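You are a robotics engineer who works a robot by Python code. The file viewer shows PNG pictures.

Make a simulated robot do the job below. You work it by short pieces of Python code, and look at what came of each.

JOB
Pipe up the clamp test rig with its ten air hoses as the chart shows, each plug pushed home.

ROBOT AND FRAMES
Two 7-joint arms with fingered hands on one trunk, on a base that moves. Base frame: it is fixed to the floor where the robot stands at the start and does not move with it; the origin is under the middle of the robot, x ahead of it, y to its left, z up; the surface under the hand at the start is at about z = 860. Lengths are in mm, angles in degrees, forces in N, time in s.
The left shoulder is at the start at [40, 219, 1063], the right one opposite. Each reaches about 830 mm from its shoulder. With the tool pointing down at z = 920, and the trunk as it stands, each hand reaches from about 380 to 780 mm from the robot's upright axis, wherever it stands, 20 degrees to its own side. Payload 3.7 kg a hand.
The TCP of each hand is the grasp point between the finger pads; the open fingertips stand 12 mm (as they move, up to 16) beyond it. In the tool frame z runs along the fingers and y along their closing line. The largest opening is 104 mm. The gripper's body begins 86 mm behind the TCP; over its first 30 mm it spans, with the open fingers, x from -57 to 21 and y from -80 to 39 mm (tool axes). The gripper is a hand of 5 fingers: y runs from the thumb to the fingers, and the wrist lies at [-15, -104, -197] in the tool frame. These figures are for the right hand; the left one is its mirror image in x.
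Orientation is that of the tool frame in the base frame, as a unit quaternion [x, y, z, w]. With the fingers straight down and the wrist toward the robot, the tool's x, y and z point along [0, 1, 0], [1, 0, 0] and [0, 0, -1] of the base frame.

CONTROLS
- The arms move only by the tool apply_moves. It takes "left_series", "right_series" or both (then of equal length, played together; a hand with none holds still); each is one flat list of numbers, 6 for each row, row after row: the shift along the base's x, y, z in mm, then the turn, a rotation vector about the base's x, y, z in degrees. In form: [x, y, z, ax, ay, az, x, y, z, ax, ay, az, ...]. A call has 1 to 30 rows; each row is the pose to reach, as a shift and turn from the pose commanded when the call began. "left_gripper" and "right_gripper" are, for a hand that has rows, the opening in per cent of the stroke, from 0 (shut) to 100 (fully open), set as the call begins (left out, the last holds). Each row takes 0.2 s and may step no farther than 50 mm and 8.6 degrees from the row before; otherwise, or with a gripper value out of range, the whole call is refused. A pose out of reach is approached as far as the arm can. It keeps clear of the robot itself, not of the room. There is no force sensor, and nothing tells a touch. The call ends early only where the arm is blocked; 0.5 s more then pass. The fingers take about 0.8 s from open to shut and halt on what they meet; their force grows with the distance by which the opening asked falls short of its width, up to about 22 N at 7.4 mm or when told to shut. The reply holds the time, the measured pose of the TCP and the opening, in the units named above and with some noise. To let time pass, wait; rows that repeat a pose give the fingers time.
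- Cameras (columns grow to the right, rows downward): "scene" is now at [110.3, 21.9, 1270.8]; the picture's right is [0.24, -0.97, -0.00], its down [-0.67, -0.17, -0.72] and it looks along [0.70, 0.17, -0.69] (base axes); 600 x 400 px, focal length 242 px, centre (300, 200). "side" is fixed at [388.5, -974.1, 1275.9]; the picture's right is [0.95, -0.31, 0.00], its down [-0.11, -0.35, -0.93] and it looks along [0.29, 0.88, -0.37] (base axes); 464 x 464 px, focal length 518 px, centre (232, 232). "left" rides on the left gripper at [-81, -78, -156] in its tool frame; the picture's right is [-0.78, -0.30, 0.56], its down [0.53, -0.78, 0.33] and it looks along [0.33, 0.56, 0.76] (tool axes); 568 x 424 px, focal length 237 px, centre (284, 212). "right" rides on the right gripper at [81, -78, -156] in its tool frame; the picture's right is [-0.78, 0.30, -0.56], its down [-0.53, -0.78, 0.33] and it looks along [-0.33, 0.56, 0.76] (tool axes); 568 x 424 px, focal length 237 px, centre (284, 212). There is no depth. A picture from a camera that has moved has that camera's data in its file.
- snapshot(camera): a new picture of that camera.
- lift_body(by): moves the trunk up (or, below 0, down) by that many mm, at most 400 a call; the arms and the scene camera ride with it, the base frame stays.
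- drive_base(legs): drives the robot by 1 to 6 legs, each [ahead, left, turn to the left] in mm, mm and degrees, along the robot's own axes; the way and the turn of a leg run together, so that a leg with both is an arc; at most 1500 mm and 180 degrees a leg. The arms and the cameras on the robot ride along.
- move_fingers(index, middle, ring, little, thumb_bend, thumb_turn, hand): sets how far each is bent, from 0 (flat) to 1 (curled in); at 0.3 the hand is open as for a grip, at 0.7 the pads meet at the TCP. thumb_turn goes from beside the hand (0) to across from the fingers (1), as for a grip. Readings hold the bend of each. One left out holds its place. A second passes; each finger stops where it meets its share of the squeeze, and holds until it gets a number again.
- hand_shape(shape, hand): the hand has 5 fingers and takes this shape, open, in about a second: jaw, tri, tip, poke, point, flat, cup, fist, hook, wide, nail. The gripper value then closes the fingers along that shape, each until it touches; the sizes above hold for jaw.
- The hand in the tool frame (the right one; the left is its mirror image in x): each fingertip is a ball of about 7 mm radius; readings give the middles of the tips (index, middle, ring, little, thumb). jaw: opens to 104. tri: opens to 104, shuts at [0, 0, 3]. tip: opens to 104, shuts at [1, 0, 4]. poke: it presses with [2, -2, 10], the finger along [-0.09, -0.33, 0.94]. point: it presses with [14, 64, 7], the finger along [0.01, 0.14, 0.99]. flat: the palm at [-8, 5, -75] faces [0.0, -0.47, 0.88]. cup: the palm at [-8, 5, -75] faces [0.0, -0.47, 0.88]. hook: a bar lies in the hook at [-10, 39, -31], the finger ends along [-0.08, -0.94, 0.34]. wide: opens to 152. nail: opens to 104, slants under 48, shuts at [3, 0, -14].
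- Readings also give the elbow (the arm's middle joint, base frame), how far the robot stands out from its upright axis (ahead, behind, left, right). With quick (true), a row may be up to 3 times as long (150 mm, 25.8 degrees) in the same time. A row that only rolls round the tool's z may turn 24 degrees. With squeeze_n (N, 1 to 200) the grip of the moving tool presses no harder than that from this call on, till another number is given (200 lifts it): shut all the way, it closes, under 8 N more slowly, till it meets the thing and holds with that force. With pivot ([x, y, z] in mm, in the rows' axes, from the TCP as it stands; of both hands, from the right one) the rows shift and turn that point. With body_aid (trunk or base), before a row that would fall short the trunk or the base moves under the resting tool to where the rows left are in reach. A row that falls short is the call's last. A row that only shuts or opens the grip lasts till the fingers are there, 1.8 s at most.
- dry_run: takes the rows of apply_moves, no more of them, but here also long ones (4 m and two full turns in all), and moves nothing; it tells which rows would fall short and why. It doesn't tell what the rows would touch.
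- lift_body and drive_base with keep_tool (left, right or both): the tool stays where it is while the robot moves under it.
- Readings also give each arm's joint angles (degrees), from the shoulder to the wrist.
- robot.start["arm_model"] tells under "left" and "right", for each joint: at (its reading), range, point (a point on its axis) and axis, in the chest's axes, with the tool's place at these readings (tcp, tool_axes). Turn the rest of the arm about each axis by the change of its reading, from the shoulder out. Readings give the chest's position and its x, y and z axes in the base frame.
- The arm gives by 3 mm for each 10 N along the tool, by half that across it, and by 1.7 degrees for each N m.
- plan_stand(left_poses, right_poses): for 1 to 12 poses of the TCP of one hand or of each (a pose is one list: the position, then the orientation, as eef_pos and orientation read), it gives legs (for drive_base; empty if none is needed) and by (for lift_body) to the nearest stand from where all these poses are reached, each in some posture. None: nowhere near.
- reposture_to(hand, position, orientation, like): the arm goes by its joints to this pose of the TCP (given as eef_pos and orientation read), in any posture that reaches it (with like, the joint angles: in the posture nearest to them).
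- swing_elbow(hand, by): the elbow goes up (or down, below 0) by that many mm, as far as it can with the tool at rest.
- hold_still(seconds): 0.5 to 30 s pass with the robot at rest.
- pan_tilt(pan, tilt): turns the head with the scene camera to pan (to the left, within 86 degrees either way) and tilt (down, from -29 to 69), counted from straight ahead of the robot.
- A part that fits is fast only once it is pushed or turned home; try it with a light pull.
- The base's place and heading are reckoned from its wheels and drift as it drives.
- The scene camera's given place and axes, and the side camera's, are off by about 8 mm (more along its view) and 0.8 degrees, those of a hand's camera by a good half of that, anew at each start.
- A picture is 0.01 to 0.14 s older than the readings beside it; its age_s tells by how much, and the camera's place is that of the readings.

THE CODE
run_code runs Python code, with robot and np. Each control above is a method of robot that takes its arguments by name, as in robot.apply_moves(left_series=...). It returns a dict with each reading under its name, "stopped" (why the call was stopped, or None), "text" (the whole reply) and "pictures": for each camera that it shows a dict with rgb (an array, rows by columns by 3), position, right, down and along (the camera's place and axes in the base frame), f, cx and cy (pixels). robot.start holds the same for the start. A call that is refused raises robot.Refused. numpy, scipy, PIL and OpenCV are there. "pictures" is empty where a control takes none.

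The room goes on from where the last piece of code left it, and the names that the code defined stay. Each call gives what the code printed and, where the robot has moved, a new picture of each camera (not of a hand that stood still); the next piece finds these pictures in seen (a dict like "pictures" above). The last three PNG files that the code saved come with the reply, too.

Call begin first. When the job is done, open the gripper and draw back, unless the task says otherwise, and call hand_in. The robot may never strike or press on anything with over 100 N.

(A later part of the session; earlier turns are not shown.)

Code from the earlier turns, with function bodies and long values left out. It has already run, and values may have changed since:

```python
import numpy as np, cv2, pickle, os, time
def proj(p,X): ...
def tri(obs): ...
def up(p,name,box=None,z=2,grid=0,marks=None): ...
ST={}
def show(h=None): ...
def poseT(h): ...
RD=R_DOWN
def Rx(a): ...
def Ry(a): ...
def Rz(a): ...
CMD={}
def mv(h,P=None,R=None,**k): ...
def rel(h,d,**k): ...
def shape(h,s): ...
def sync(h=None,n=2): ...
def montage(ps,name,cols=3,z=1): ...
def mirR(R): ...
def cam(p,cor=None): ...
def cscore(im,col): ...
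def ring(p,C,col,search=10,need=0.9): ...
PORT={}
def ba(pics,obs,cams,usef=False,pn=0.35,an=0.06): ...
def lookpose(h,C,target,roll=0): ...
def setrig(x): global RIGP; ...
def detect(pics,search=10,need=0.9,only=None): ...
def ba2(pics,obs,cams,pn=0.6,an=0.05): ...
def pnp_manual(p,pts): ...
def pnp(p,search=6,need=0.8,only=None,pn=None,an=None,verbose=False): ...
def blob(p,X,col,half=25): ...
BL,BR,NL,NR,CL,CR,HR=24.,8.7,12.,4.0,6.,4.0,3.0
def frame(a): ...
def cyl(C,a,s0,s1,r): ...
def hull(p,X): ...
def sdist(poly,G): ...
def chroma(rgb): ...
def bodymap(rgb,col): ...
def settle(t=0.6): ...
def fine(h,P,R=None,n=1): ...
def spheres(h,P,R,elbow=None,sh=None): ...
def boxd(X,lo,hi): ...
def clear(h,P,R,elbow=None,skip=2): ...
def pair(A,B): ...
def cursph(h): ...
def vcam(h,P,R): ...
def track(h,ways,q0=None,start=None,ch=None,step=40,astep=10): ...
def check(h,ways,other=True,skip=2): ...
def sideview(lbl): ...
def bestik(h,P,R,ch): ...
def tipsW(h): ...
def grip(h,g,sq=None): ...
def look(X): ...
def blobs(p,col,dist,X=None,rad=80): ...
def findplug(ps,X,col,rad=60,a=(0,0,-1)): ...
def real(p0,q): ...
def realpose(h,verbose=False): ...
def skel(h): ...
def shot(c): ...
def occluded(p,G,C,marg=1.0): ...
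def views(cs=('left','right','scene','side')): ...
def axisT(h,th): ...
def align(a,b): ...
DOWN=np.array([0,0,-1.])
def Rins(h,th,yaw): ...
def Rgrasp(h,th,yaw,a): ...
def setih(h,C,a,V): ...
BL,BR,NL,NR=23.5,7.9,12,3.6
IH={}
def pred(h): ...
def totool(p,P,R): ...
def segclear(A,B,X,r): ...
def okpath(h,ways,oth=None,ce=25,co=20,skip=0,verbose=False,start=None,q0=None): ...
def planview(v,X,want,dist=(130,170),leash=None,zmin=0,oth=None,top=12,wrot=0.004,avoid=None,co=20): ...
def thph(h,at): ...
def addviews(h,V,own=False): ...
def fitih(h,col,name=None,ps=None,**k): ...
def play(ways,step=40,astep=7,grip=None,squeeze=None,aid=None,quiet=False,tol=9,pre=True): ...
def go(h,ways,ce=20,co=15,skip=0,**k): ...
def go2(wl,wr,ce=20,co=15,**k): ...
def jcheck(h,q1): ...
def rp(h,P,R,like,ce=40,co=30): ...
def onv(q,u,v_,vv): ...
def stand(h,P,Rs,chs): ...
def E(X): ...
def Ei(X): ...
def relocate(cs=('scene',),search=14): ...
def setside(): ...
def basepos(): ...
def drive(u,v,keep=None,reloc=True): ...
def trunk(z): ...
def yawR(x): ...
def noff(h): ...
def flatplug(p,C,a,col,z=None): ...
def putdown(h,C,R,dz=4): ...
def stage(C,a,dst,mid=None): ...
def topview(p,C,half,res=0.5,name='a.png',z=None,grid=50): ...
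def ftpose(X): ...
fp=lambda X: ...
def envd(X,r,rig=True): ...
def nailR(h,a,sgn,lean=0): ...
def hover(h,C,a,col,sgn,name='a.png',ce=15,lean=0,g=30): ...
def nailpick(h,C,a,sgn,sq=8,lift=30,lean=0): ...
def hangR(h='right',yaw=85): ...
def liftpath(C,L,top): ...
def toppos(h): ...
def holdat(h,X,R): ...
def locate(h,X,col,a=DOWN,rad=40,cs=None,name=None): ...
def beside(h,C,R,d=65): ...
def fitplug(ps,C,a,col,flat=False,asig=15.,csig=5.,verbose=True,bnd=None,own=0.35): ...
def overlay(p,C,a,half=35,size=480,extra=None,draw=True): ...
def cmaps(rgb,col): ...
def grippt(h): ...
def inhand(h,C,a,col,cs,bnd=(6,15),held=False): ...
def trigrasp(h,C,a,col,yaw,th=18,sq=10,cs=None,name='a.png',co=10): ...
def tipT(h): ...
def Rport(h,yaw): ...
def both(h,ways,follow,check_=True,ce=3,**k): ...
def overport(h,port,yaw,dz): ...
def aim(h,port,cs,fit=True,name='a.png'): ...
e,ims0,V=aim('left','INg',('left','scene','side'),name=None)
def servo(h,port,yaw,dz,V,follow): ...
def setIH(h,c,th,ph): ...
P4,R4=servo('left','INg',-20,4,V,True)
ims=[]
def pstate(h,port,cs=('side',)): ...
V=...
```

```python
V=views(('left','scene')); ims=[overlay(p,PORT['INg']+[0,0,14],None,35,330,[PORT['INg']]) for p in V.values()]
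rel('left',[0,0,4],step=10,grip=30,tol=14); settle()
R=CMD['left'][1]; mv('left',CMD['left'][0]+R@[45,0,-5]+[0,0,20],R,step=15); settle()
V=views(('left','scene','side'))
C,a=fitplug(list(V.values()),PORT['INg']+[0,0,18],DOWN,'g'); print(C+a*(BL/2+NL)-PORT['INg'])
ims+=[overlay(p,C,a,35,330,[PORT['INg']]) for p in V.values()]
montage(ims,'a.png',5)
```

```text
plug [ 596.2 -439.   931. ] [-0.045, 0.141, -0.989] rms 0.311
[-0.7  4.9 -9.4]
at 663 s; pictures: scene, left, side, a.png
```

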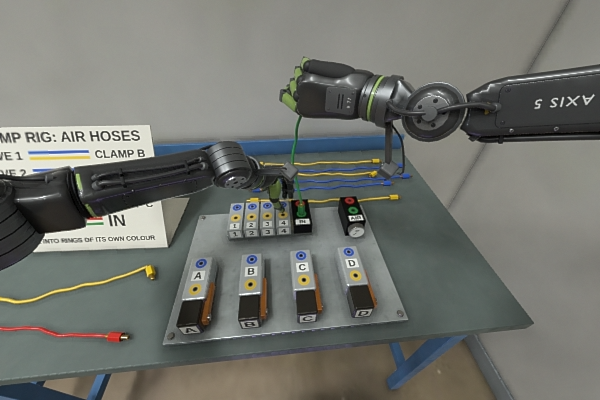

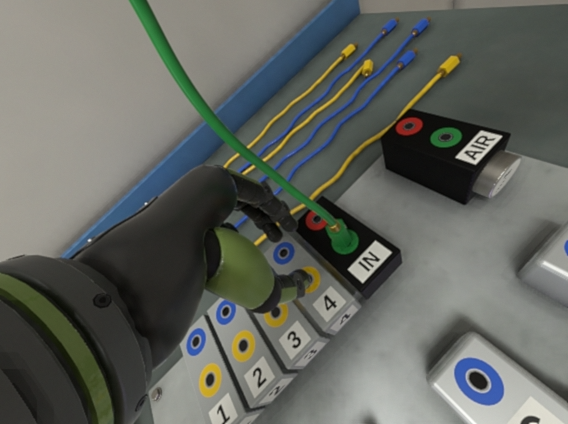

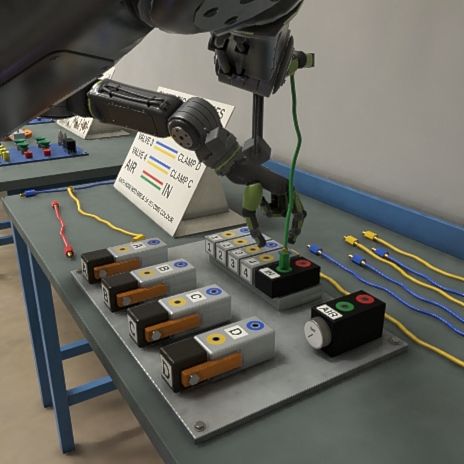

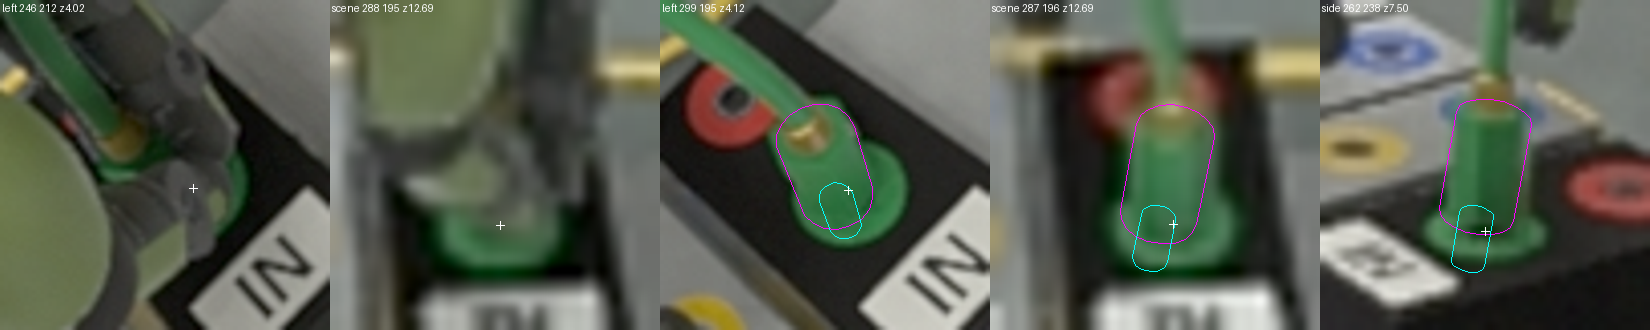

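```python
lib25=r'''
def collar(V,port,col,h0=30,name=None):
    """height of the collar's middle over the port, from views (fit along the port's axis)"""
    out=[]
    for c,p in V.items():
        hs=np.arange(22,38,0.25);best=[]
        X=PORT[port];uv=proj(p,X+[0,0,28]);sc_=p['f']/((X-p['position'])@p['along']);r=int(24*sc_)+2
        H,W_=p['rgb'].shape[:2]
        if sc_<0 or uv[0]-r<0 or uv[1]-r<0 or uv[0]+r>=W_ or uv[1]+r>=H: continue
        xs=np.arange(int(uv[0])-r,int(uv[0])+r);ys=np.arange(int(uv[1])-r,int(uv[1])+r)
        G_=np.stack(np.meshgrid(xs+.5,ys+.5),-1).reshape(-1,2);B,Y=cmaps(p['rgb'][ys[0]:ys[-1]+1,xs[0]:xs[-1]+1].reshape(-1,3),col)
        ok=~occluded(p,G_,X+[0,0,28],0)
        for h_ in hs:
            m=1/(1+np.exp(np.clip(sdist(hull(p,cyl(X+[0,0,h_],DOWN,-3,3,CR)),G_)/0.45,-30,30)));best.append(((m-Y)**2-Y**2)[ok].sum())
        out.append((c,float(hs[int(np.argmin(best))])))
    return out
def seatview(p,port,gap=0,half=30,size=330):
    return overlay(p,PORT[port]+[0,0,BL/2+gap],DOWN,half,size,[PORT[port]])
'''
open('lib25.py','w').write(lib25); exec(lib25)
print(collar(V,'INg','g'))
shape('left','tip'); grip('left',28); sync('left',1)
Rp=Rins('left',16,-20); TP=np.array([0,0,3.4])
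X=PORT['INg']+[0,0,29+7.5]
go('left',[(X-Rp@TP+Rp@[30,0,0],Rp),(X-Rp@TP,Rp)],step=12,ce=3,co=8); settle()
P,R,q=realpose('left'); e=P+R@TP-X; print(e)
if np.linalg.norm(e)>1: rel('left',-e,step=5); settle(); P,R,q=realpose('left'); print(P+R@TP-X)
grip('left',0,8); settle(); V=views(('left','scene','side')); print(ST['left_fingertips'][::4])
montage([seatview(p,'INg',5) for p in V.values()],'a.png')
```

```text
[('left', 27.75), ('scene', 34.5), ('side', 31.75)]
[ 0.6 -2.2  2. ]
[ 0.4  0.2 -1.7]
[[-0.3, 8.4, 4.8], [0.4, -7.7, 4.2]]
at 672 s; pictures: scene, left, side, a.png
```

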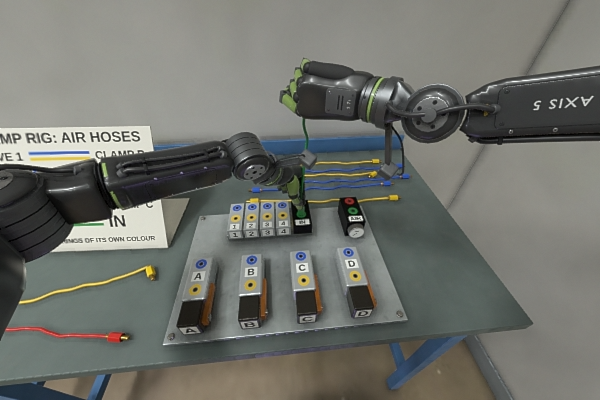

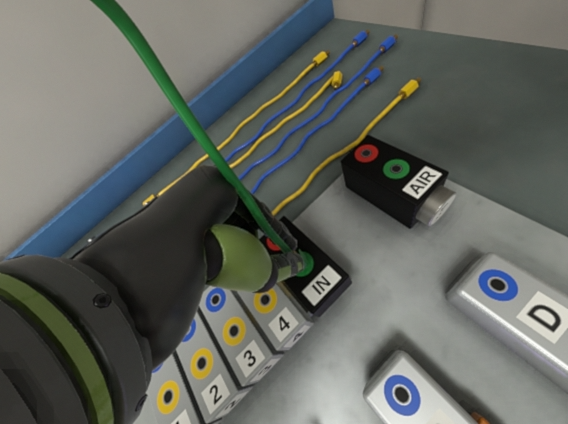

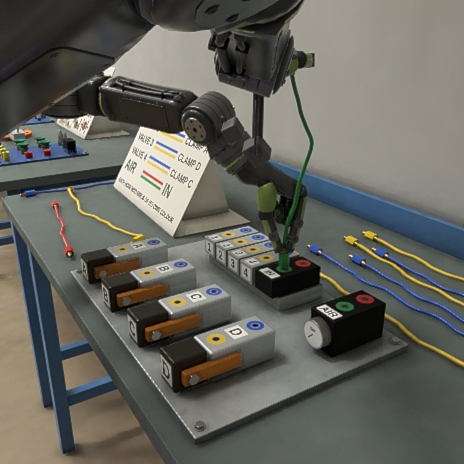

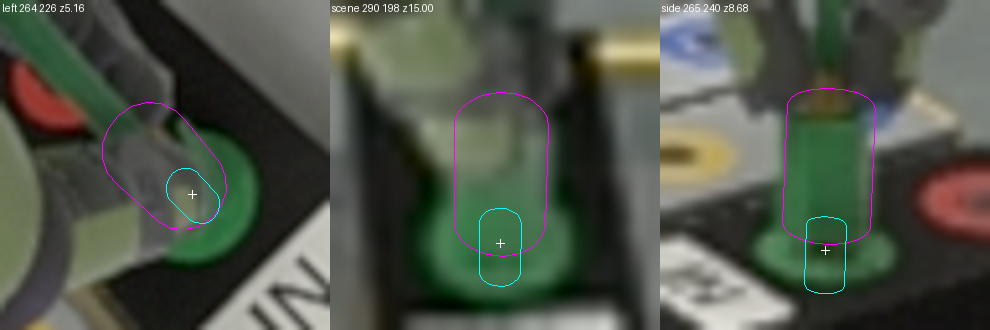

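```python
P0p=CMD['left'][0].copy(); ims=[]
for dz in (-3,-6,-8,-10,-12,-14,-16):
    play({'left':[(P0p+[0,0,dz],Rp)]},step=10,tol=16); settle(0.5)
    V=views(('left','side')); P,R=V['left']['real']; t=np.array(ST['left_fingertips'])[[0,4]]; tw=P+t@R.T-PORT['INg']; lag=poseT('left')[0]-CMD['left'][0]
    print(dz,'lag',lag,'tips',tw[0],tw[1],t[0],t[1])
    ims.append(seatview(V['side'],'INg',0,30,240))
    if lag[2]>8.5 or tw[:,2].mean()<27.5: break
montage(ims,'a.png',7)
```

```text
-3 lag [-0.1 -2.5  4.7] tips [ 7.4 -3.3 34.7] [-7.5  3.  34.9] [-0.3  8.4  4.8] [ 0.4 -7.7  4.2]
-6 lag [ 1.  -1.3  7.4] tips [ 9.  -2.8 33.9] [-5.8  3.5 34.2] [-0.3  8.4  4.8] [ 0.4 -7.7  4.2]
-8 lag [ 1.  -1.4  9.2] tips [ 9.1 -3.  33.8] [-5.7  3.3 34. ] [-0.3  8.4  4.8] [ 0.4 -7.7  4.2]
at 675 s; pictures: scene, side, a.png
```

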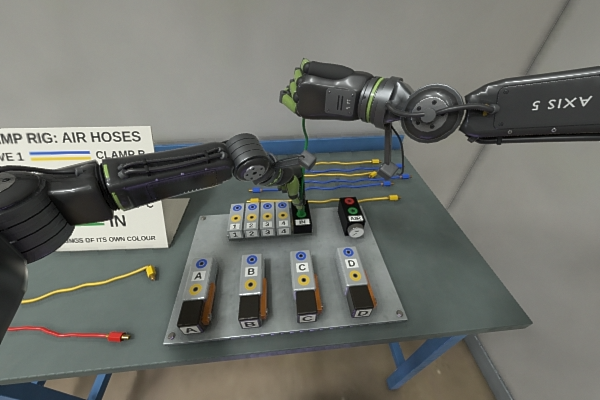

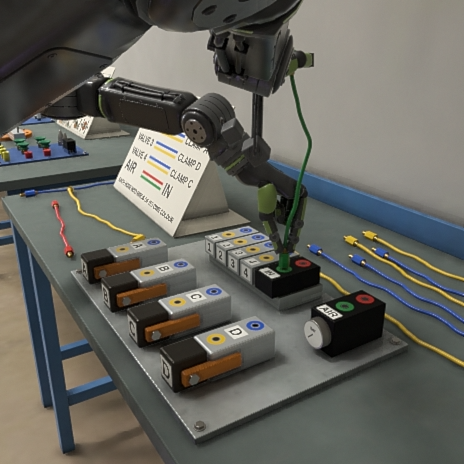

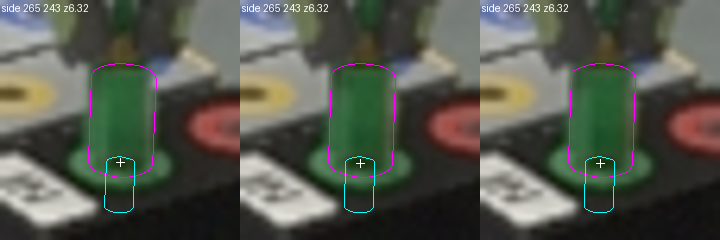

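```python
ims=[]
for dz in (-2,1,3,5,7):
    play({'left':[(P0p+[0,0,dz],Rp)]},step=10,tol=16); settle(0.5)
    V=views(('left','side')); P,R=V['left']['real']; t=np.array(ST['left_fingertips'])[[0,4]]; tw=P+t@R.T-PORT['INg']; lag=poseT('left')[0]-CMD['left'][0]
    print(dz,'lag',lag,'tips',tw[0],tw[1],t[0],t[1],collar({'side':V['side']},'INg','g'))
    ims.append(seatview(V['side'],'INg',0,30,300))
    if lag[2]<-1.5: break
montage(ims,'a.png',7)
```

```text
-2 lag [ 0.6 -0.9  3.8] tips [ 7.2 -2.3 35.5] [-7.7  4.  35.7] [-0.3  8.4  4.8] [ 0.4 -7.7  4.2] [('side', 32.0)]
1 lag [ 0.2 -1.   1. ] tips [ 7.2 -2.8 35. ] [-7.6  3.5 35.4] [-0.3  8.4  4.8] [ 0.4 -7.7  4.2] [('side', 31.75)]
3 lag [ 0.3 -1.5 -0.9] tips [ 7.3 -3.3 35.1] [-7.6  3.  35.5] [-0.3  8.4  4.8] [ 0.4 -7.7  4.2] [('side', 32.0)]
5 lag [ 0.4 -1.9 -0.9] tips [ 8.1 -4.8 37.7] [-6.7  1.5 38.1] [-0.3  8.4  4.8] [ 0.4 -7.7  4.2] [('side', 33.5)]
7 lag [-0.1 -1.9  0.6] tips [ 7.2 -3.1 40.5] [-7.6  3.2 40.8] [-0.3  8.4  4.8] [ 0.4 -7.7  4.2] [('side', 37.75)]
at 681 s; pictures: scene, left, side, a.png
```

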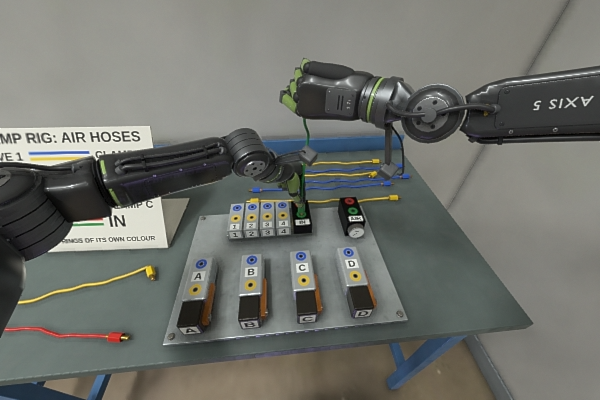

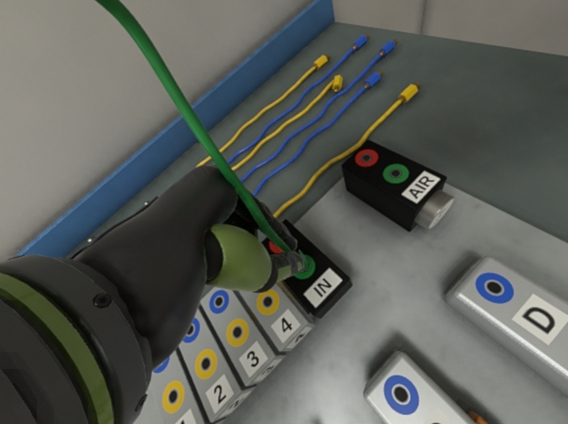

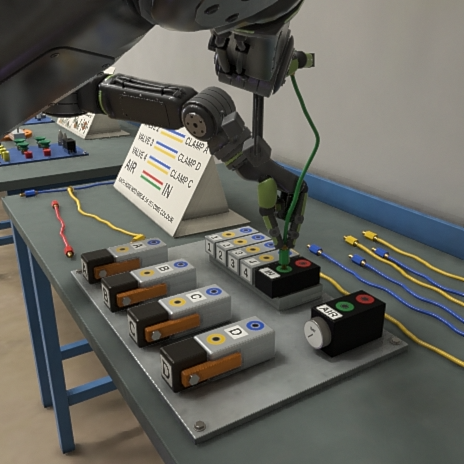

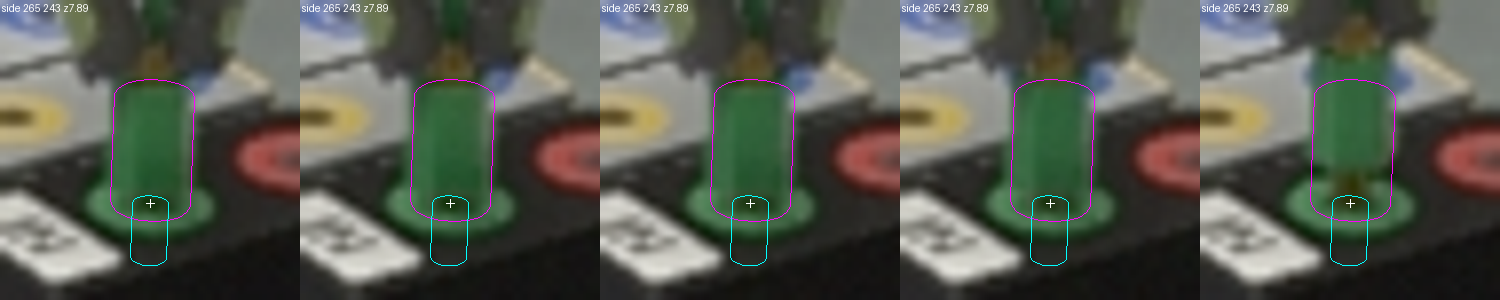

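```python
sync('left',1); P,R,q=realpose('left'); P1=CMD['left'][0]+(P-poseT('left')[0])*0; b0=P-CMD['left'][0]; print(b0)
ims=[]
for dz in (-1.5,-3,-4.5,-6,-7.5,-9,-11,-13,-15,-17,-19,-21):
    play({'left':[(P1+[0,0,dz],Rp)]},step=10,tol=20); settle(0.5)
    V=views(('left','side')); P,R=V['left']['real']; t=np.array(ST['left_fingertips'])[[0,4]]; tw=P+t@R.T-PORT['INg']; lag=P-CMD['left'][0]-b0
    print(dz,'lag',lag,'mid',tw.mean(0),t[0],t[1],collar({'side':V['side']},'INg','g')[0][1])
    ims.append(seatview(V['side'],'INg',0,30,200))
    if lag[2]>13.5: break
montage(ims[::2]+ims[-1:],'a.png',8)
```

```text
[ 0.2  0.2 -0.3]
-1.5 lag [0.7 0.9 1.7] mid [ 0.3  1.2 40.8] [-0.3  8.4  4.8] [ 0.4 -7.7  4.2] 37.0
-3 lag [-2.4  0.5  2.3] mid [-2.7  0.8 39.9] [-0.3  8.4  4.8] [ 0.4 -7.7  4.2] 36.75
-4.5 lag [ 0.1 -1.1  3.2] mid [-0.3 -0.8 39.2] [-0.3  8.4  4.8] [ 0.4 -7.7  4.2] 34.5
-6 lag [-0.2 -0.4  2.3] mid [-0.5 -0.1 36.9] [-0.3  8.4  4.8] [ 0.4 -7.7  4.2] 34.5
-7.5 lag [ 0.4 -1.5  3.8] mid [ 0.1 -1.3 36.9] [-0.3  8.4  4.8] [ 0.4 -7.7  4.2] 33.5
-9 lag [ 1.  -1.3  5.8] mid [ 0.6 -1.1 37.4] [-0.3  8.4  4.8] [ 0.4 -7.7  4.2] 33.5
-11 lag [1.1 1.6 5.5] mid [ 0.8  1.9 35. ] [-0.3  8.4  4.8] [ 0.4 -7.7  4.2] 33.25
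-13 lag [ 0.2 -3.   7.3] mid [-0.2 -2.7 34.8] [-0.3  8.4  4.8] [ 0.4 -7.7  4.2] 32.5
-15 lag [-0.7 -0.9  9.9] mid [-1.1 -0.6 35.5] [-0.3  8.4  4.8] [ 0.4 -7.7  4.2] 31.75
-17 lag [ 0.3 -1.   6.2] mid [-0.1 -0.7 29.8] [-0.3  8.4  4.8] [ 0.4 -7.7  4.2] 28.25
-19 lag [ 0.  -1.5  7.2] mid [-0.3 -1.2 28.8] [-0.3  8.4  4.8] [ 0.4 -7.7  4.2] 27.75
-21 lag [ 0.4 -2.2 10.1] mid [ 0.1 -1.9 29.7] [-0.3  8.4  4.8] [ 0.4 -7.7  4.2] 27.0
at 693 s; pictures: scene, left, side, a.png
```

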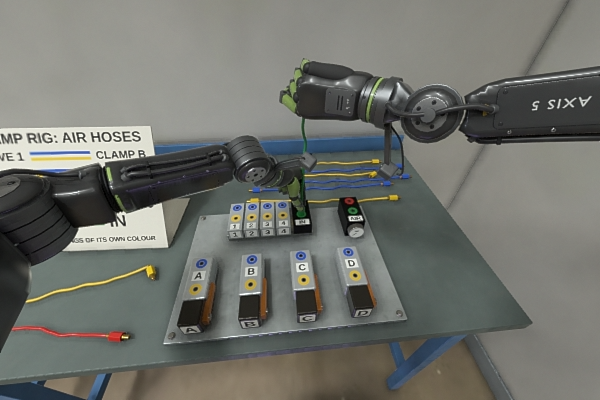

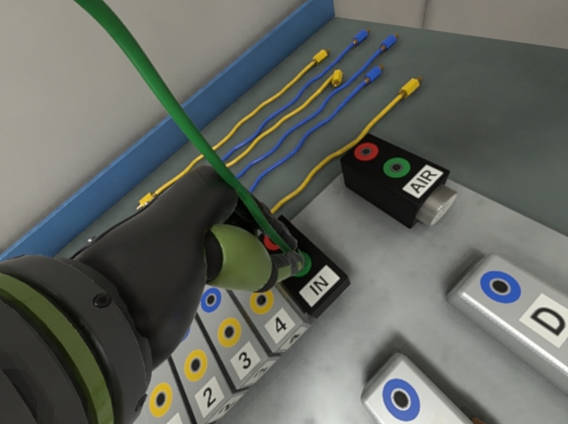

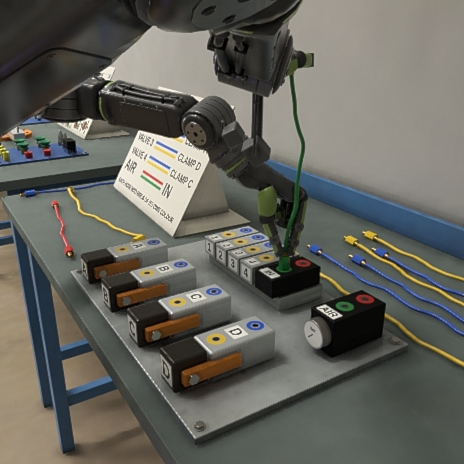

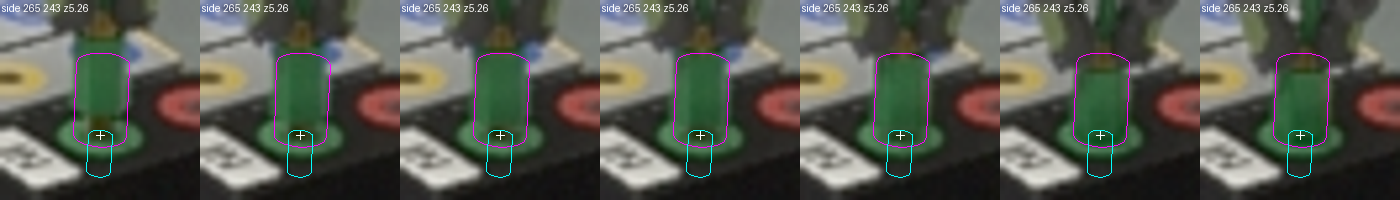

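```python
ims=[]
for dz in (-24,-16,-11,-9,-7.5):
    play({'left':[(P1+[0,0,dz],Rp)]},step=10,tol=20); settle(0.5)
    V=views(('left','side')); P,R=V['left']['real']; t=np.array(ST['left_fingertips'])[[0,4]]; tw=P+t@R.T-PORT['INg']; lag=P-CMD['left'][0]-b0
    cz=collar({'side':V['side']},'INg','g')[0][1]
    print(dz,'lag',lag,'mid',tw.mean(0),t[0],t[1],cz)
    ims.append(seatview(V['side'],'INg',0,30,250))
    if dz>-12 and cz>29.5: break
grip('left',30); settle(); mv('left',CMD['left'][0]+Rp@[40,0,-5]+[0,0,20],Rp,step=15); settle()
V=views(('left','scene','side')); print(collar(V,'INg','g'))
montage(ims+[seatview(p,'INg',0,30,250) for p in V.values()],'a.png',4)
```

```text
-24 lag [ 0.3 -1.  10.2] mid [-0.1 -0.7 26.7] [-0.3  8.4  4.8] [ 0.4 -7.7  4.2] 26.75
-16 lag [ 0.2 -1.8  5.3] mid [-0.2 -1.5 29.8] [-0.3  8.4  4.8] [ 0.4 -7.7  4.2] 26.75
-11 lag [ 1.3 -1.5 -0.1] mid [ 1.  -1.2 29.4] [-0.3  8.4  4.8] [ 0.4 -7.7  4.2] 26.75
-9 lag [ 0.9 -3.1  0.8] mid [ 0.6 -2.8 32.3] [-0.3  8.4  4.8] [ 0.4 -7.7  4.2] 28.25
-7.5 lag [ 0.  -0.7 -2.6] mid [-0.3 -0.4 30.5] [-0.3  8.4  4.8] [ 0.4 -7.7  4.2] 27.75
[('left', 22.0), ('scene', 29.75), ('side', 27.25)]
at 702 s; pictures: scene, left, side, a.png
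```

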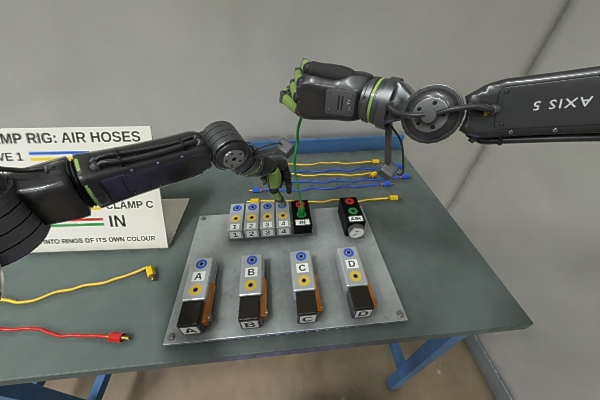

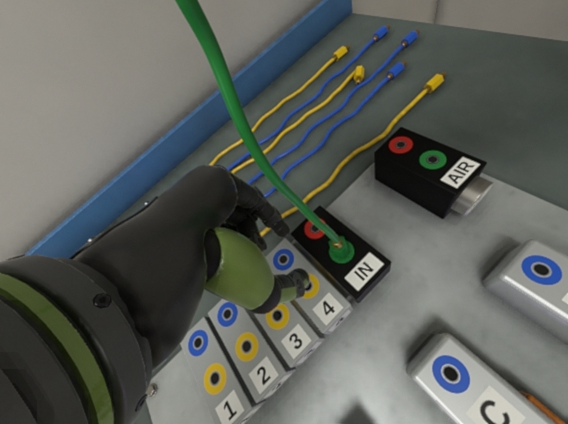

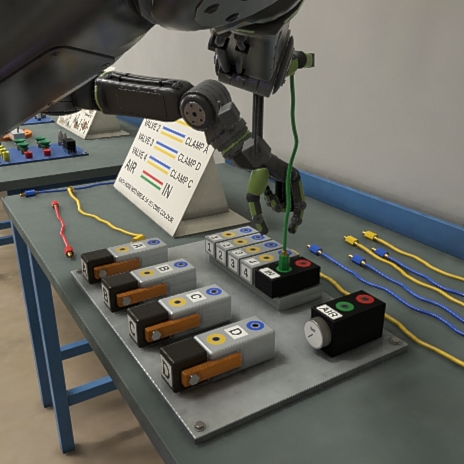

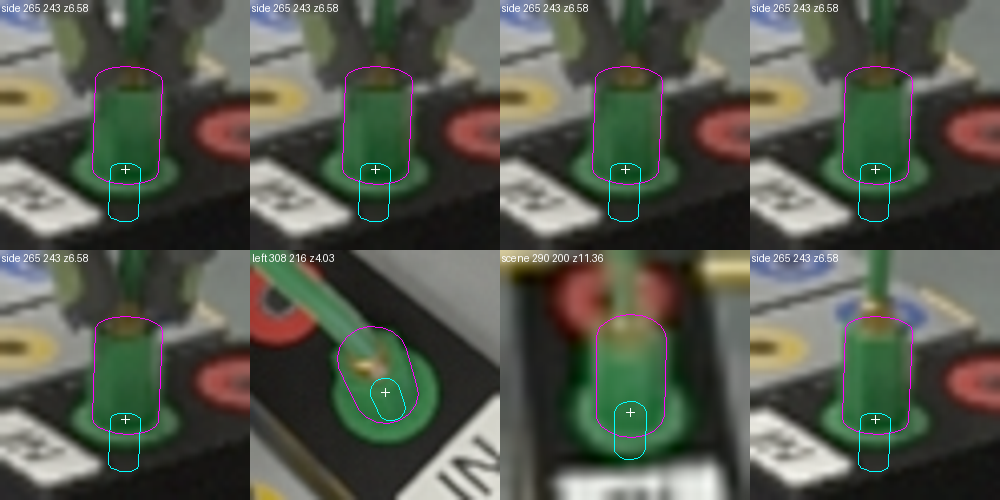

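```python
lib26=r'''
def hoseat(V,X0,col,d0=(0,0,1),rad=35,half=12):
    X0=np.asarray(X0,float);d0,e,f=frame(d0);g=np.arange(-rad,rad+.1,1.0)
    Q=(X0+g[:,None,None]*e+g[None,:,None]*f).reshape(-1,3);M=[]
    for p in V.values():
        uv=proj(p,X0)
        if not(0<uv[0]<2*p['cx'] and 0<uv[1]<2*p['cy']) or occluded(p,uv[None],X0,0)[0]: continue
        sc_=p['f']/((X0-p['position'])@p['along']);B=cmaps(p['rgb'],col)[0].astype(np.float32)
        M.append((p,cv2.GaussianBlur(B,(0,0),max(0.5,2*sc_))-0.7*cv2.GaussianBlur(B,(0,0),max(1.5,7*sc_))))
    best=(-9,)
    for s1 in np.arange(-0.6,0.61,0.15):
      for s2 in np.arange(-0.6,0.61,0.15):
        d=d0+s1*e+s2*f;d/=np.linalg.norm(d);S=[]
        for p,B in M:
            uv=proj(p,(Q[:,None]+np.linspace(-half,half,5)[None,:,None]*d).reshape(-1,3)).reshape(len(Q),5,2).astype(np.float32)-0.5
            S.append(cv2.remap(B,uv[...,0],uv[...,1],cv2.INTER_LINEAR).mean(1))
        S=np.array(S);sc=S.min(0)+S.mean(0)-0.002*np.linalg.norm(Q-X0,axis=1);k=sc.argmax()
        if sc[k]>best[0]: best=(sc[k],Q[k],d)
    print('hose',best[1],np.round(best[2],2).tolist(),'score %.2f'%best[0],[p['cam'] for p,B in M])
    return best[1],best[2],[overlay(p,best[1],None,50,260,[best[1]+s_*best[2] for s_ in(-15,0,15)]) for p,B in M]
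def Rcatch(h,yaw,tilt=0):
    return Rz(yaw)@Rx((-1 if h=='left' else 1)*(90-tilt))@RD
'''
open('lib26.py','w').write(lib26); exec(lib26)
sync(); top=toppos('right'); print(top,PORT['INg'])
Xc=top-[0,0,130]; Rc=Rcatch('left',15,10)
go('left',[(CMD['left'][0]+[0,40,90],Rins('left',35,-10)),(Xc-Rc@[0,0,3.5]-Rc[:,2]*75,Rc)],step=25)
shape('left','tri'); grip('left',45); settle()
V=views(); Xh,dh,ims=hoseat(V,Xc,'g'); montage(ims,'a.png',4); show()
```

```text
[ 591.3 -444.6 1228. ] [ 595.8 -440.6  916.9]
hose [ 617.3 -432.6 1098. ] [0.15, -0.15, 0.98] score 1.01 ['left', 'right', 'scene', 'side']
left T [ 572.1 -369.6 1112. ] z [0.26, -0.95, -0.17] y [0.97, 0.26, 0.0] open 46.8 q [58.2, 44.9, -58.7, 116.0, 26.2, -33.7, 128.9] elb [ 264.6   31.9 1056.2]
right T [ 604.6 -438.9 1231. ] z [0.97, 0.26, 0.0] y [-0.26, 0.97, -0.0] open 8.8 q [130.5, 41.7, -127.7, 111.7, -46.8, -17.9, 72.4] elb [ 270.2 -818.9 1325. ]
at 709 s; pictures: scene, left, side, a.png
```

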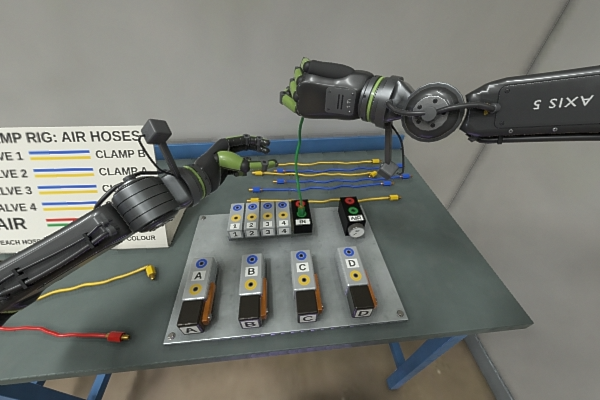

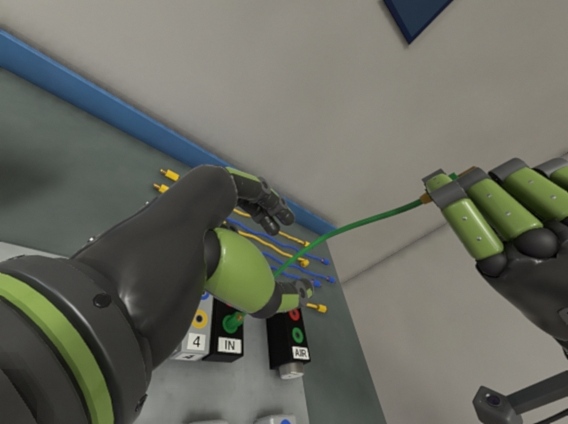

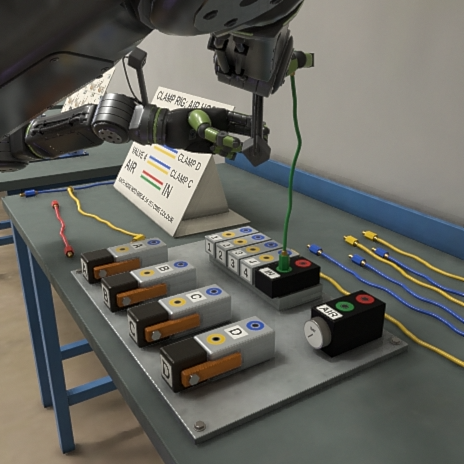

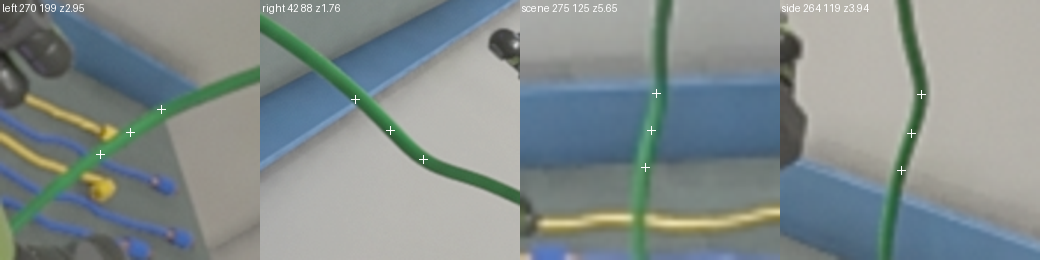

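```python
Rc2=align(np.array([0,0,1.]),dh*0.6+np.array([0,0,0.4]))@Rcatch('left',10,0)
sync('left',1); Pc=Xh-Rc2@[0,0,2.5]
go('left',[(Pc-Rc2[:,2]*35,Rc2),(Pc,Rc2)],step=15,co=8); settle()
P,R=poseT('left'); V=views(); X2,d2,ims=hoseat(V,Xh,'g',dh,12); print('in tool',R.T@(X2-P))
grip('left',0,10); settle(); print(ST['left_opening'],np.array(ST['left_fingertips'])[[0,1,4]])
V=views(('left','scene','side')); ims=[overlay(p,Xh,None,45,300) for p in V.values()]; montage(ims,'a.png',4)
```

```text
hose [ 617.3 -432.6 1098. ] [0.15, -0.15, 0.98] score 1.05 ['left', 'right', 'scene', 'side']
in tool [-0.3  1.3  1.4]
0.0 [[-10.1   3.6   5. ]
 [  8.7   1.7   5.2]
 [  0.2  -8.    4.7]]
at 715 s; pictures: scene, left, side, a.png
```

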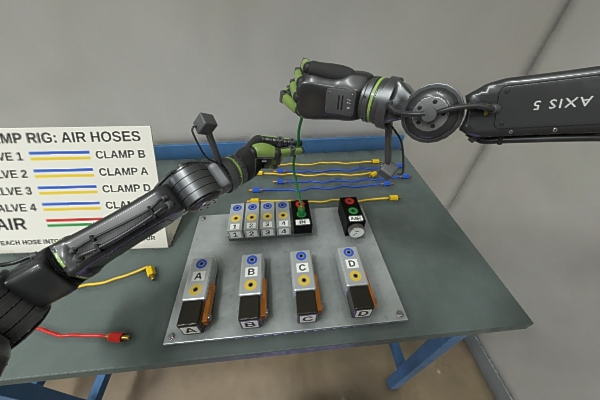

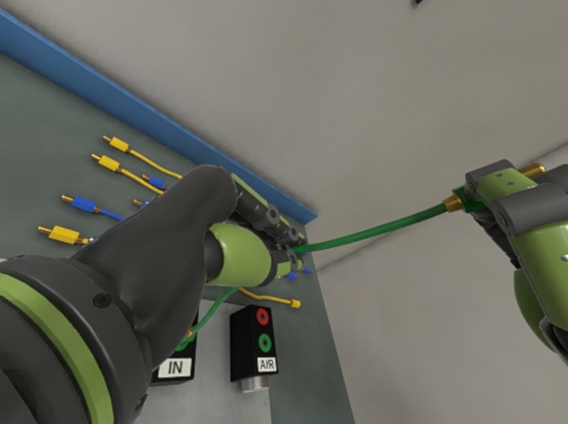

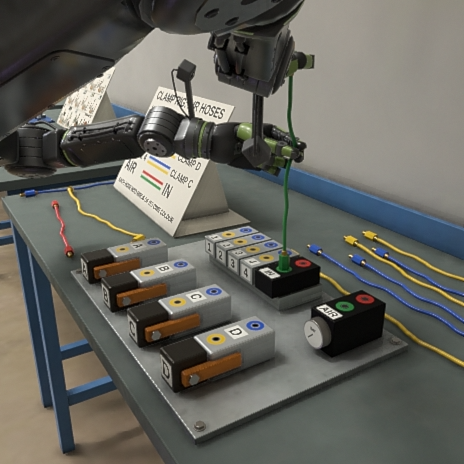

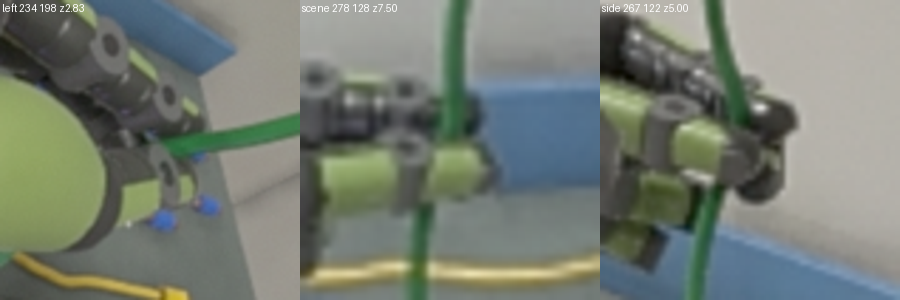

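```python
grip('right',45); settle(0.5); R=CMD['right'][1]
go('right',[(CMD['right'][0]-R[:,2]*60,R),(CMD['right'][0]-R[:,2]*70+[0,-140,0],R)],step=25)
a_=shot('side')
rp('right',[520,-720,1080],Rins('right',25,0),[75,50,-60,95,70,-55,50],ce=30,co=20)
shape('right','tip'); grip('right',42)
pt=PORT['INg']
w=[(pt+[10,-10,172],Rz(5)@Rx(-55)@RD),(pt+[0,-50,155],Rx(-15)@RD)]
go('left',w,step=10,astep=3); settle(1.5)
look(pt+[0,-80,80]); settle(); V=views(); up(a_,'a.png',(180,20,400,300),1.5)
```

```text
repost [ 73.4  77.3 -54.9 104.9  92.5 -65.6  36.2] 0.0 (192.2, 193.1)
right T [ 519.3 -720.2 1081.1] z [-0.0, 0.43, -0.9] y [1.0, 0.0, -0.0] open 48.4 q [77.8, 77.9, -58.3, 104.7, 93.9, -66.1, 36.0] elb [ 158.7 -926.1 1155.8]
at 736 s; pictures: scene, right, left, side, a.png
```

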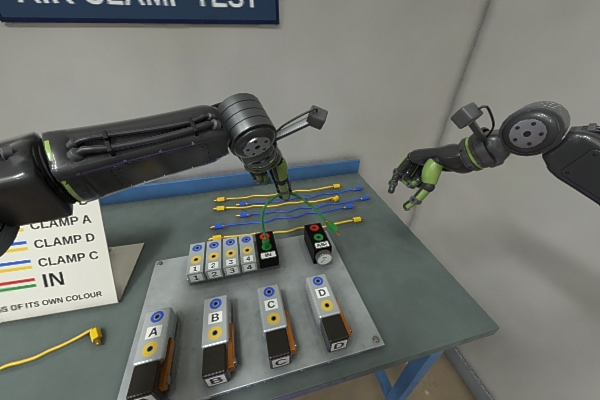

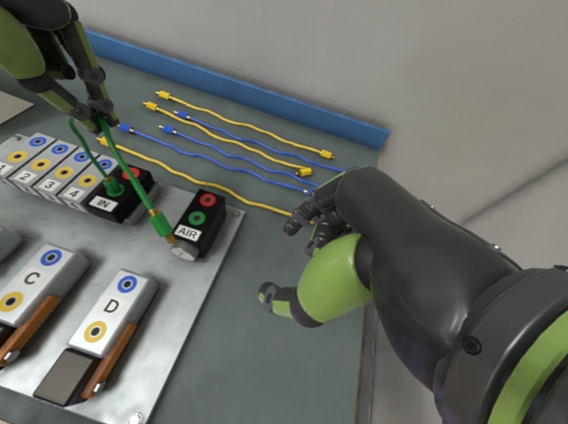

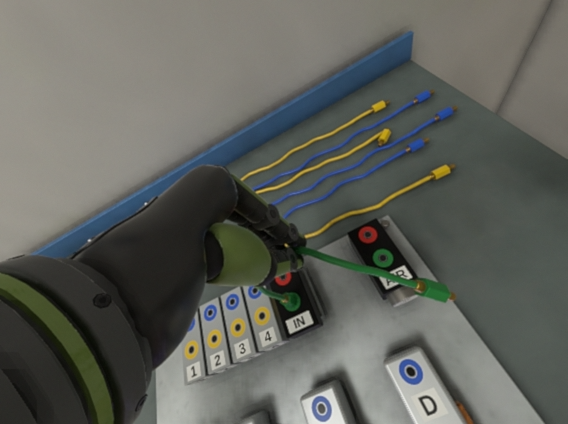

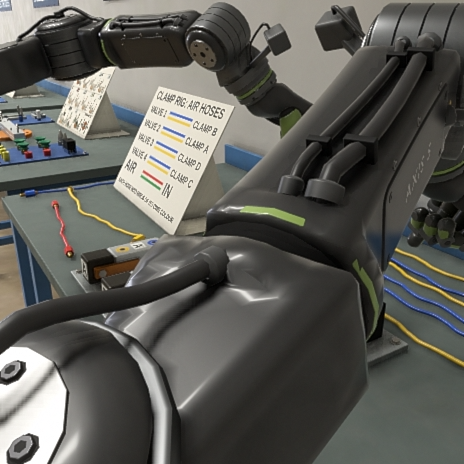

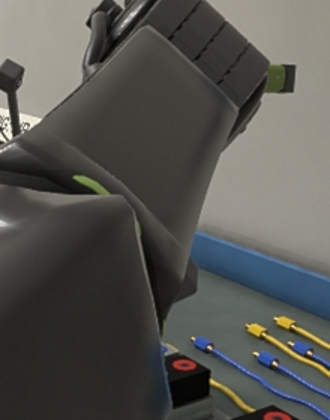

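```python
X,e=tri([(V['right'],160,223),(V['left'],433,290),(V['scene'],333,228)]); print(X,e)
C,a,V,ims=locate('right',X,'g',a=[0,-0.7,-0.7],rad=20,cs=('right','left','scene'),name='a.png')
print(toppos('left'))
```

```text
[ 533.9 -584.9 1009.6] [np.float64(2.3723275986962844), np.float64(1.0103899561684322), np.float64(1.2403178194450768)]
blob [ 532.6 -586.3 1010.2] err 2.2 ['right', 'left', 'scene']
plug [ 534.7 -584.7 1009.5] [-0.36, -0.655, -0.664] rms 0.111
at [ 534.8 -584.7 1009.4] axis [-0.38, -0.66, -0.66] tilt 49
[ 593.1 -498.3 1068.7]
at 736 s; pictures: a.png
```

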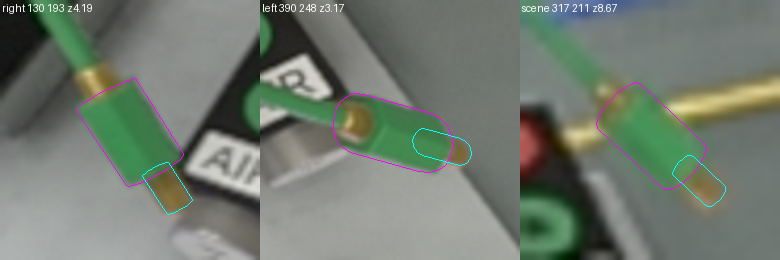

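```python
lib27=r'''
TP=np.array([0,0,3.4])
def grippt(h):
    t=np.array(ST[h+'_fingertips'])
    if ST[h+'_shape']!='tri': return (t[0]+t[4])/2
    t=t[[0,1,4]];A=2*(t[1:,:2]-t[0,:2]);b=(t[1:,:2]**2).sum(1)-(t[0,:2]**2).sum()
    c=np.linalg.solve(A,b);return np.array([np.clip(c[0],-4,4)*0.8,c[1]-0.5,3.7])
def airgrasp(h,C,a,col,R,cs,sq=8,back=1.5,name='a.png',co=10,tol=1.3,app=None):
    sync(h,1);at=R.T@a;ct=TP+at*back
    side=np.cross(at,[0,1,0]);side*=-np.sign(side[2]) if abs(side[2])>0.05 else 1
    go(h,[(C-R@ct+R@(side*28 if app is None else app),R),(C-R@ct,R)],step=12,co=co,ce=8);settle(0.8)
    for it in range(4):
        C,a,V=inhand(h,C,a,col,cs,(8,8));e=IH[h][0]-ct
        if abs(e@side)<tol and abs(e@at)<2 and abs(e[1])<3: break
        if it==3: print('not centred');break
        rel(h,R@e*0.8,step=8);settle(0.8)
    ims=[overlay(p,C,a,32,260) for p in V.values()]
    grip(h,0,sq);settle(0.8)
    C,a,V=inhand(h,C,a,col,cs,held=True)
    montage(ims+[overlay(p,C,a,32,260) for p in V.values()],name,len(ims))
    return C,a
'''
open('lib27.py','w').write(lib27); exec(lib27)
for yaw in (-30,-15,0):
  for th in (60,75,90):
    R=Rgrasp('right',th,yaw,a); P=C-R@TP
    o=okpath('right',[(P-R[:,2]*40,R),(P,R)],ce=0,co=0); print(yaw,th,o and {k:np.round(v) for k,v in o.items()})
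```

```text
-30 60 None
-30 75 {'env': np.float64(85.0), 'oth': np.float64(11.0), 'mg': np.float64(20.0), 'q': array([ 77.,  57., -70., 124.,  49., -83., 104.]), 'el': array([ 262., -876., 1124.])}
-30 90 {'env': np.float64(85.0), 'oth': np.float64(54.0), 'mg': np.float64(16.0), 'q': array([ 69.,  66., -68., 128.,  42., -65., 113.]), 'el': array([ 217., -902., 1113.])}
-15 60 None
-15 75 {'env': np.float64(82.0), 'oth': np.float64(6.0), 'mg': np.float64(30.0), 'q': array([ 78.,  58., -68., 114.,  68., -75.,  87.]), 'el': array([ 255., -881., 1129.])}
-15 90 {'env': np.float64(82.0), 'oth': np.float64(50.0), 'mg': np.float64(26.0), 'q': array([ 72.,  67., -66., 118.,  68., -57.,  93.]), 'el': array([ 214., -905., 1121.])}
0 60 None
0 75 {'env': np.float64(80.0), 'oth': np.float64(21.0), 'mg': np.float64(40.0), 'q': array([ 78.,  56., -66., 101.,  86., -75.,  68.]), 'el': array([ 266., -873., 1127.])}
0 90 {'env': np.float64(80.0), 'oth': np.float64(66.0), 'mg': np.float64(40.0), 'q': array([ 72.,  63., -65., 104.,  92., -60.,  71.]), 'el': array([ 229., -896., 1118.])}
at 736 s; pictures: none, as the robot has not moved
```

```python
R=Rgrasp('right',88,0,a); grip('right',36)
C,a=airgrasp('right',C,a,'g',R,('right','left','scene'),sq=8)
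```

```text
right in tool [-2.7 -0.3  3.9] tip [-26.4  -0.9   4.8] th 87.7 ph -1.4 open 39.1 tips y [ 26.7  -4.4 -27.2] rings [16, 10, 18]
right in tool [-2. -1.  4.] tip [-25.7  -1.5   5.8] th 85.8 ph -1.1 open 10.7 tips y [ 11.5  -2.6 -13.4] rings [16, 10, 18]
at 744 s; pictures: scene, right, side, a.png
```

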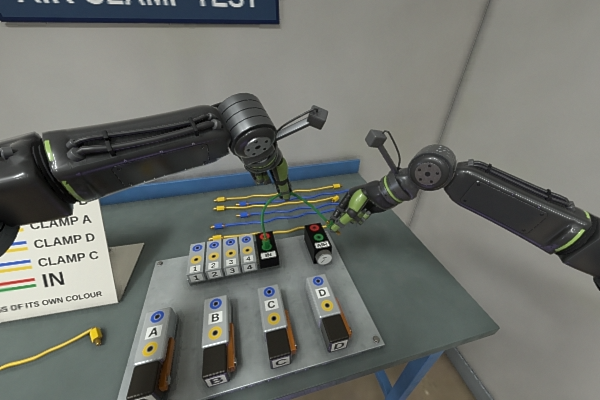

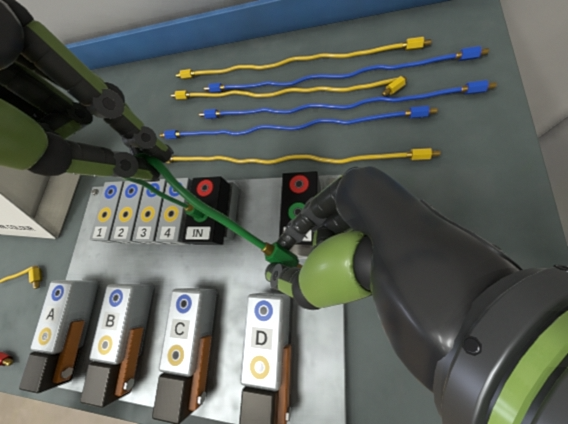

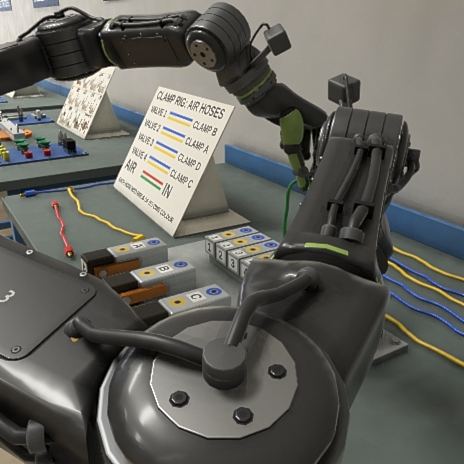

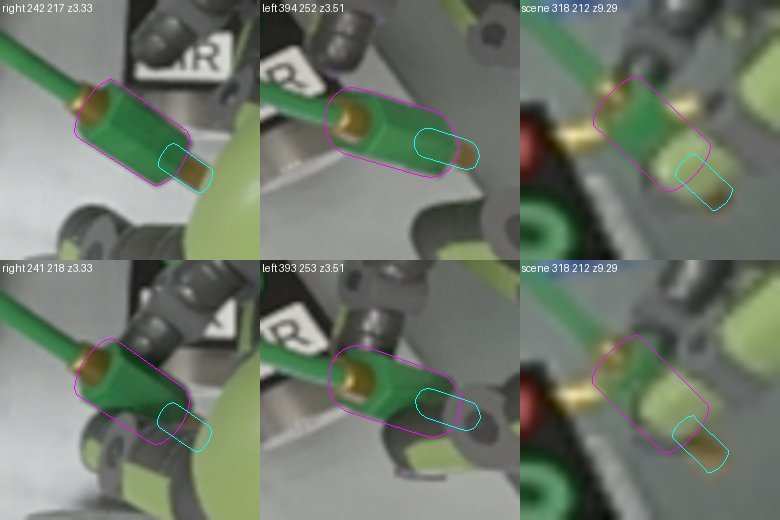

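```python
lib28=r'''
def swivel(h,dth,sq0=2.5,sq1=12,co=10):
    """turn the hand about the pinch line so that the plug's angle to the tool changes by dth"""
    grip(h,0,sq0);settle(0.5);P,R=CMD[h];g=grippt(h);X=P+R@g;sg=1 if h=='right' else -1
    n=int(np.ceil(abs(dth)/8));w=[]
    for k in range(1,n+1):
        Rk=R@Ry(sg*dth*k/n);w.append((X-Rk@g,Rk))
    go(h,w,astep=4.5,co=co,ce=5);settle(0.5);grip(h,0,sq1)
    c,at=IH[h];D=Ry(-sg*dth);IH[h]=(g+D@(c-g),D@at)
'''
open('lib28.py','w').write(lib28); exec(lib28)
grip('left',40); settle(0.5); R=CMD['left'][1]
go('left',[(CMD['left'][0]-R[:,2]*45,R),(np.array([500,-380,1130.]),Rins('left',30,-20))],step=20,co=8)
C,a,V=inhand('right',*pred('right'),'g',('right','left','scene'),held=True)
ims=[overlay(p,C,a,32,260) for p in V.values()]
swivel('right',-30); C,a,V=inhand('right',*pred('right'),'g',('right','left','scene'),(5,25),held=True)
montage(ims+[overlay(p,C,a,32,260) for p in V.values()],'a.png',3)
```

```text
right in tool [-1.8 -0.7  3.8] tip [-25.4  -1.4   5.9] th 84.9 ph -1.8 open 11.8 tips y [ 11.5  -1.8 -12.5] rings [16, 12, 18]
right in tool [-2.   0.5  4. ] tip [-23.5  -1.2  14. ] th 64.9 ph -4.3 open 10.9 tips y [ 12.2  -3.4 -11.7] rings [12, 12, 18]
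at 753 s; pictures: scene, right, left, side, a.png
```

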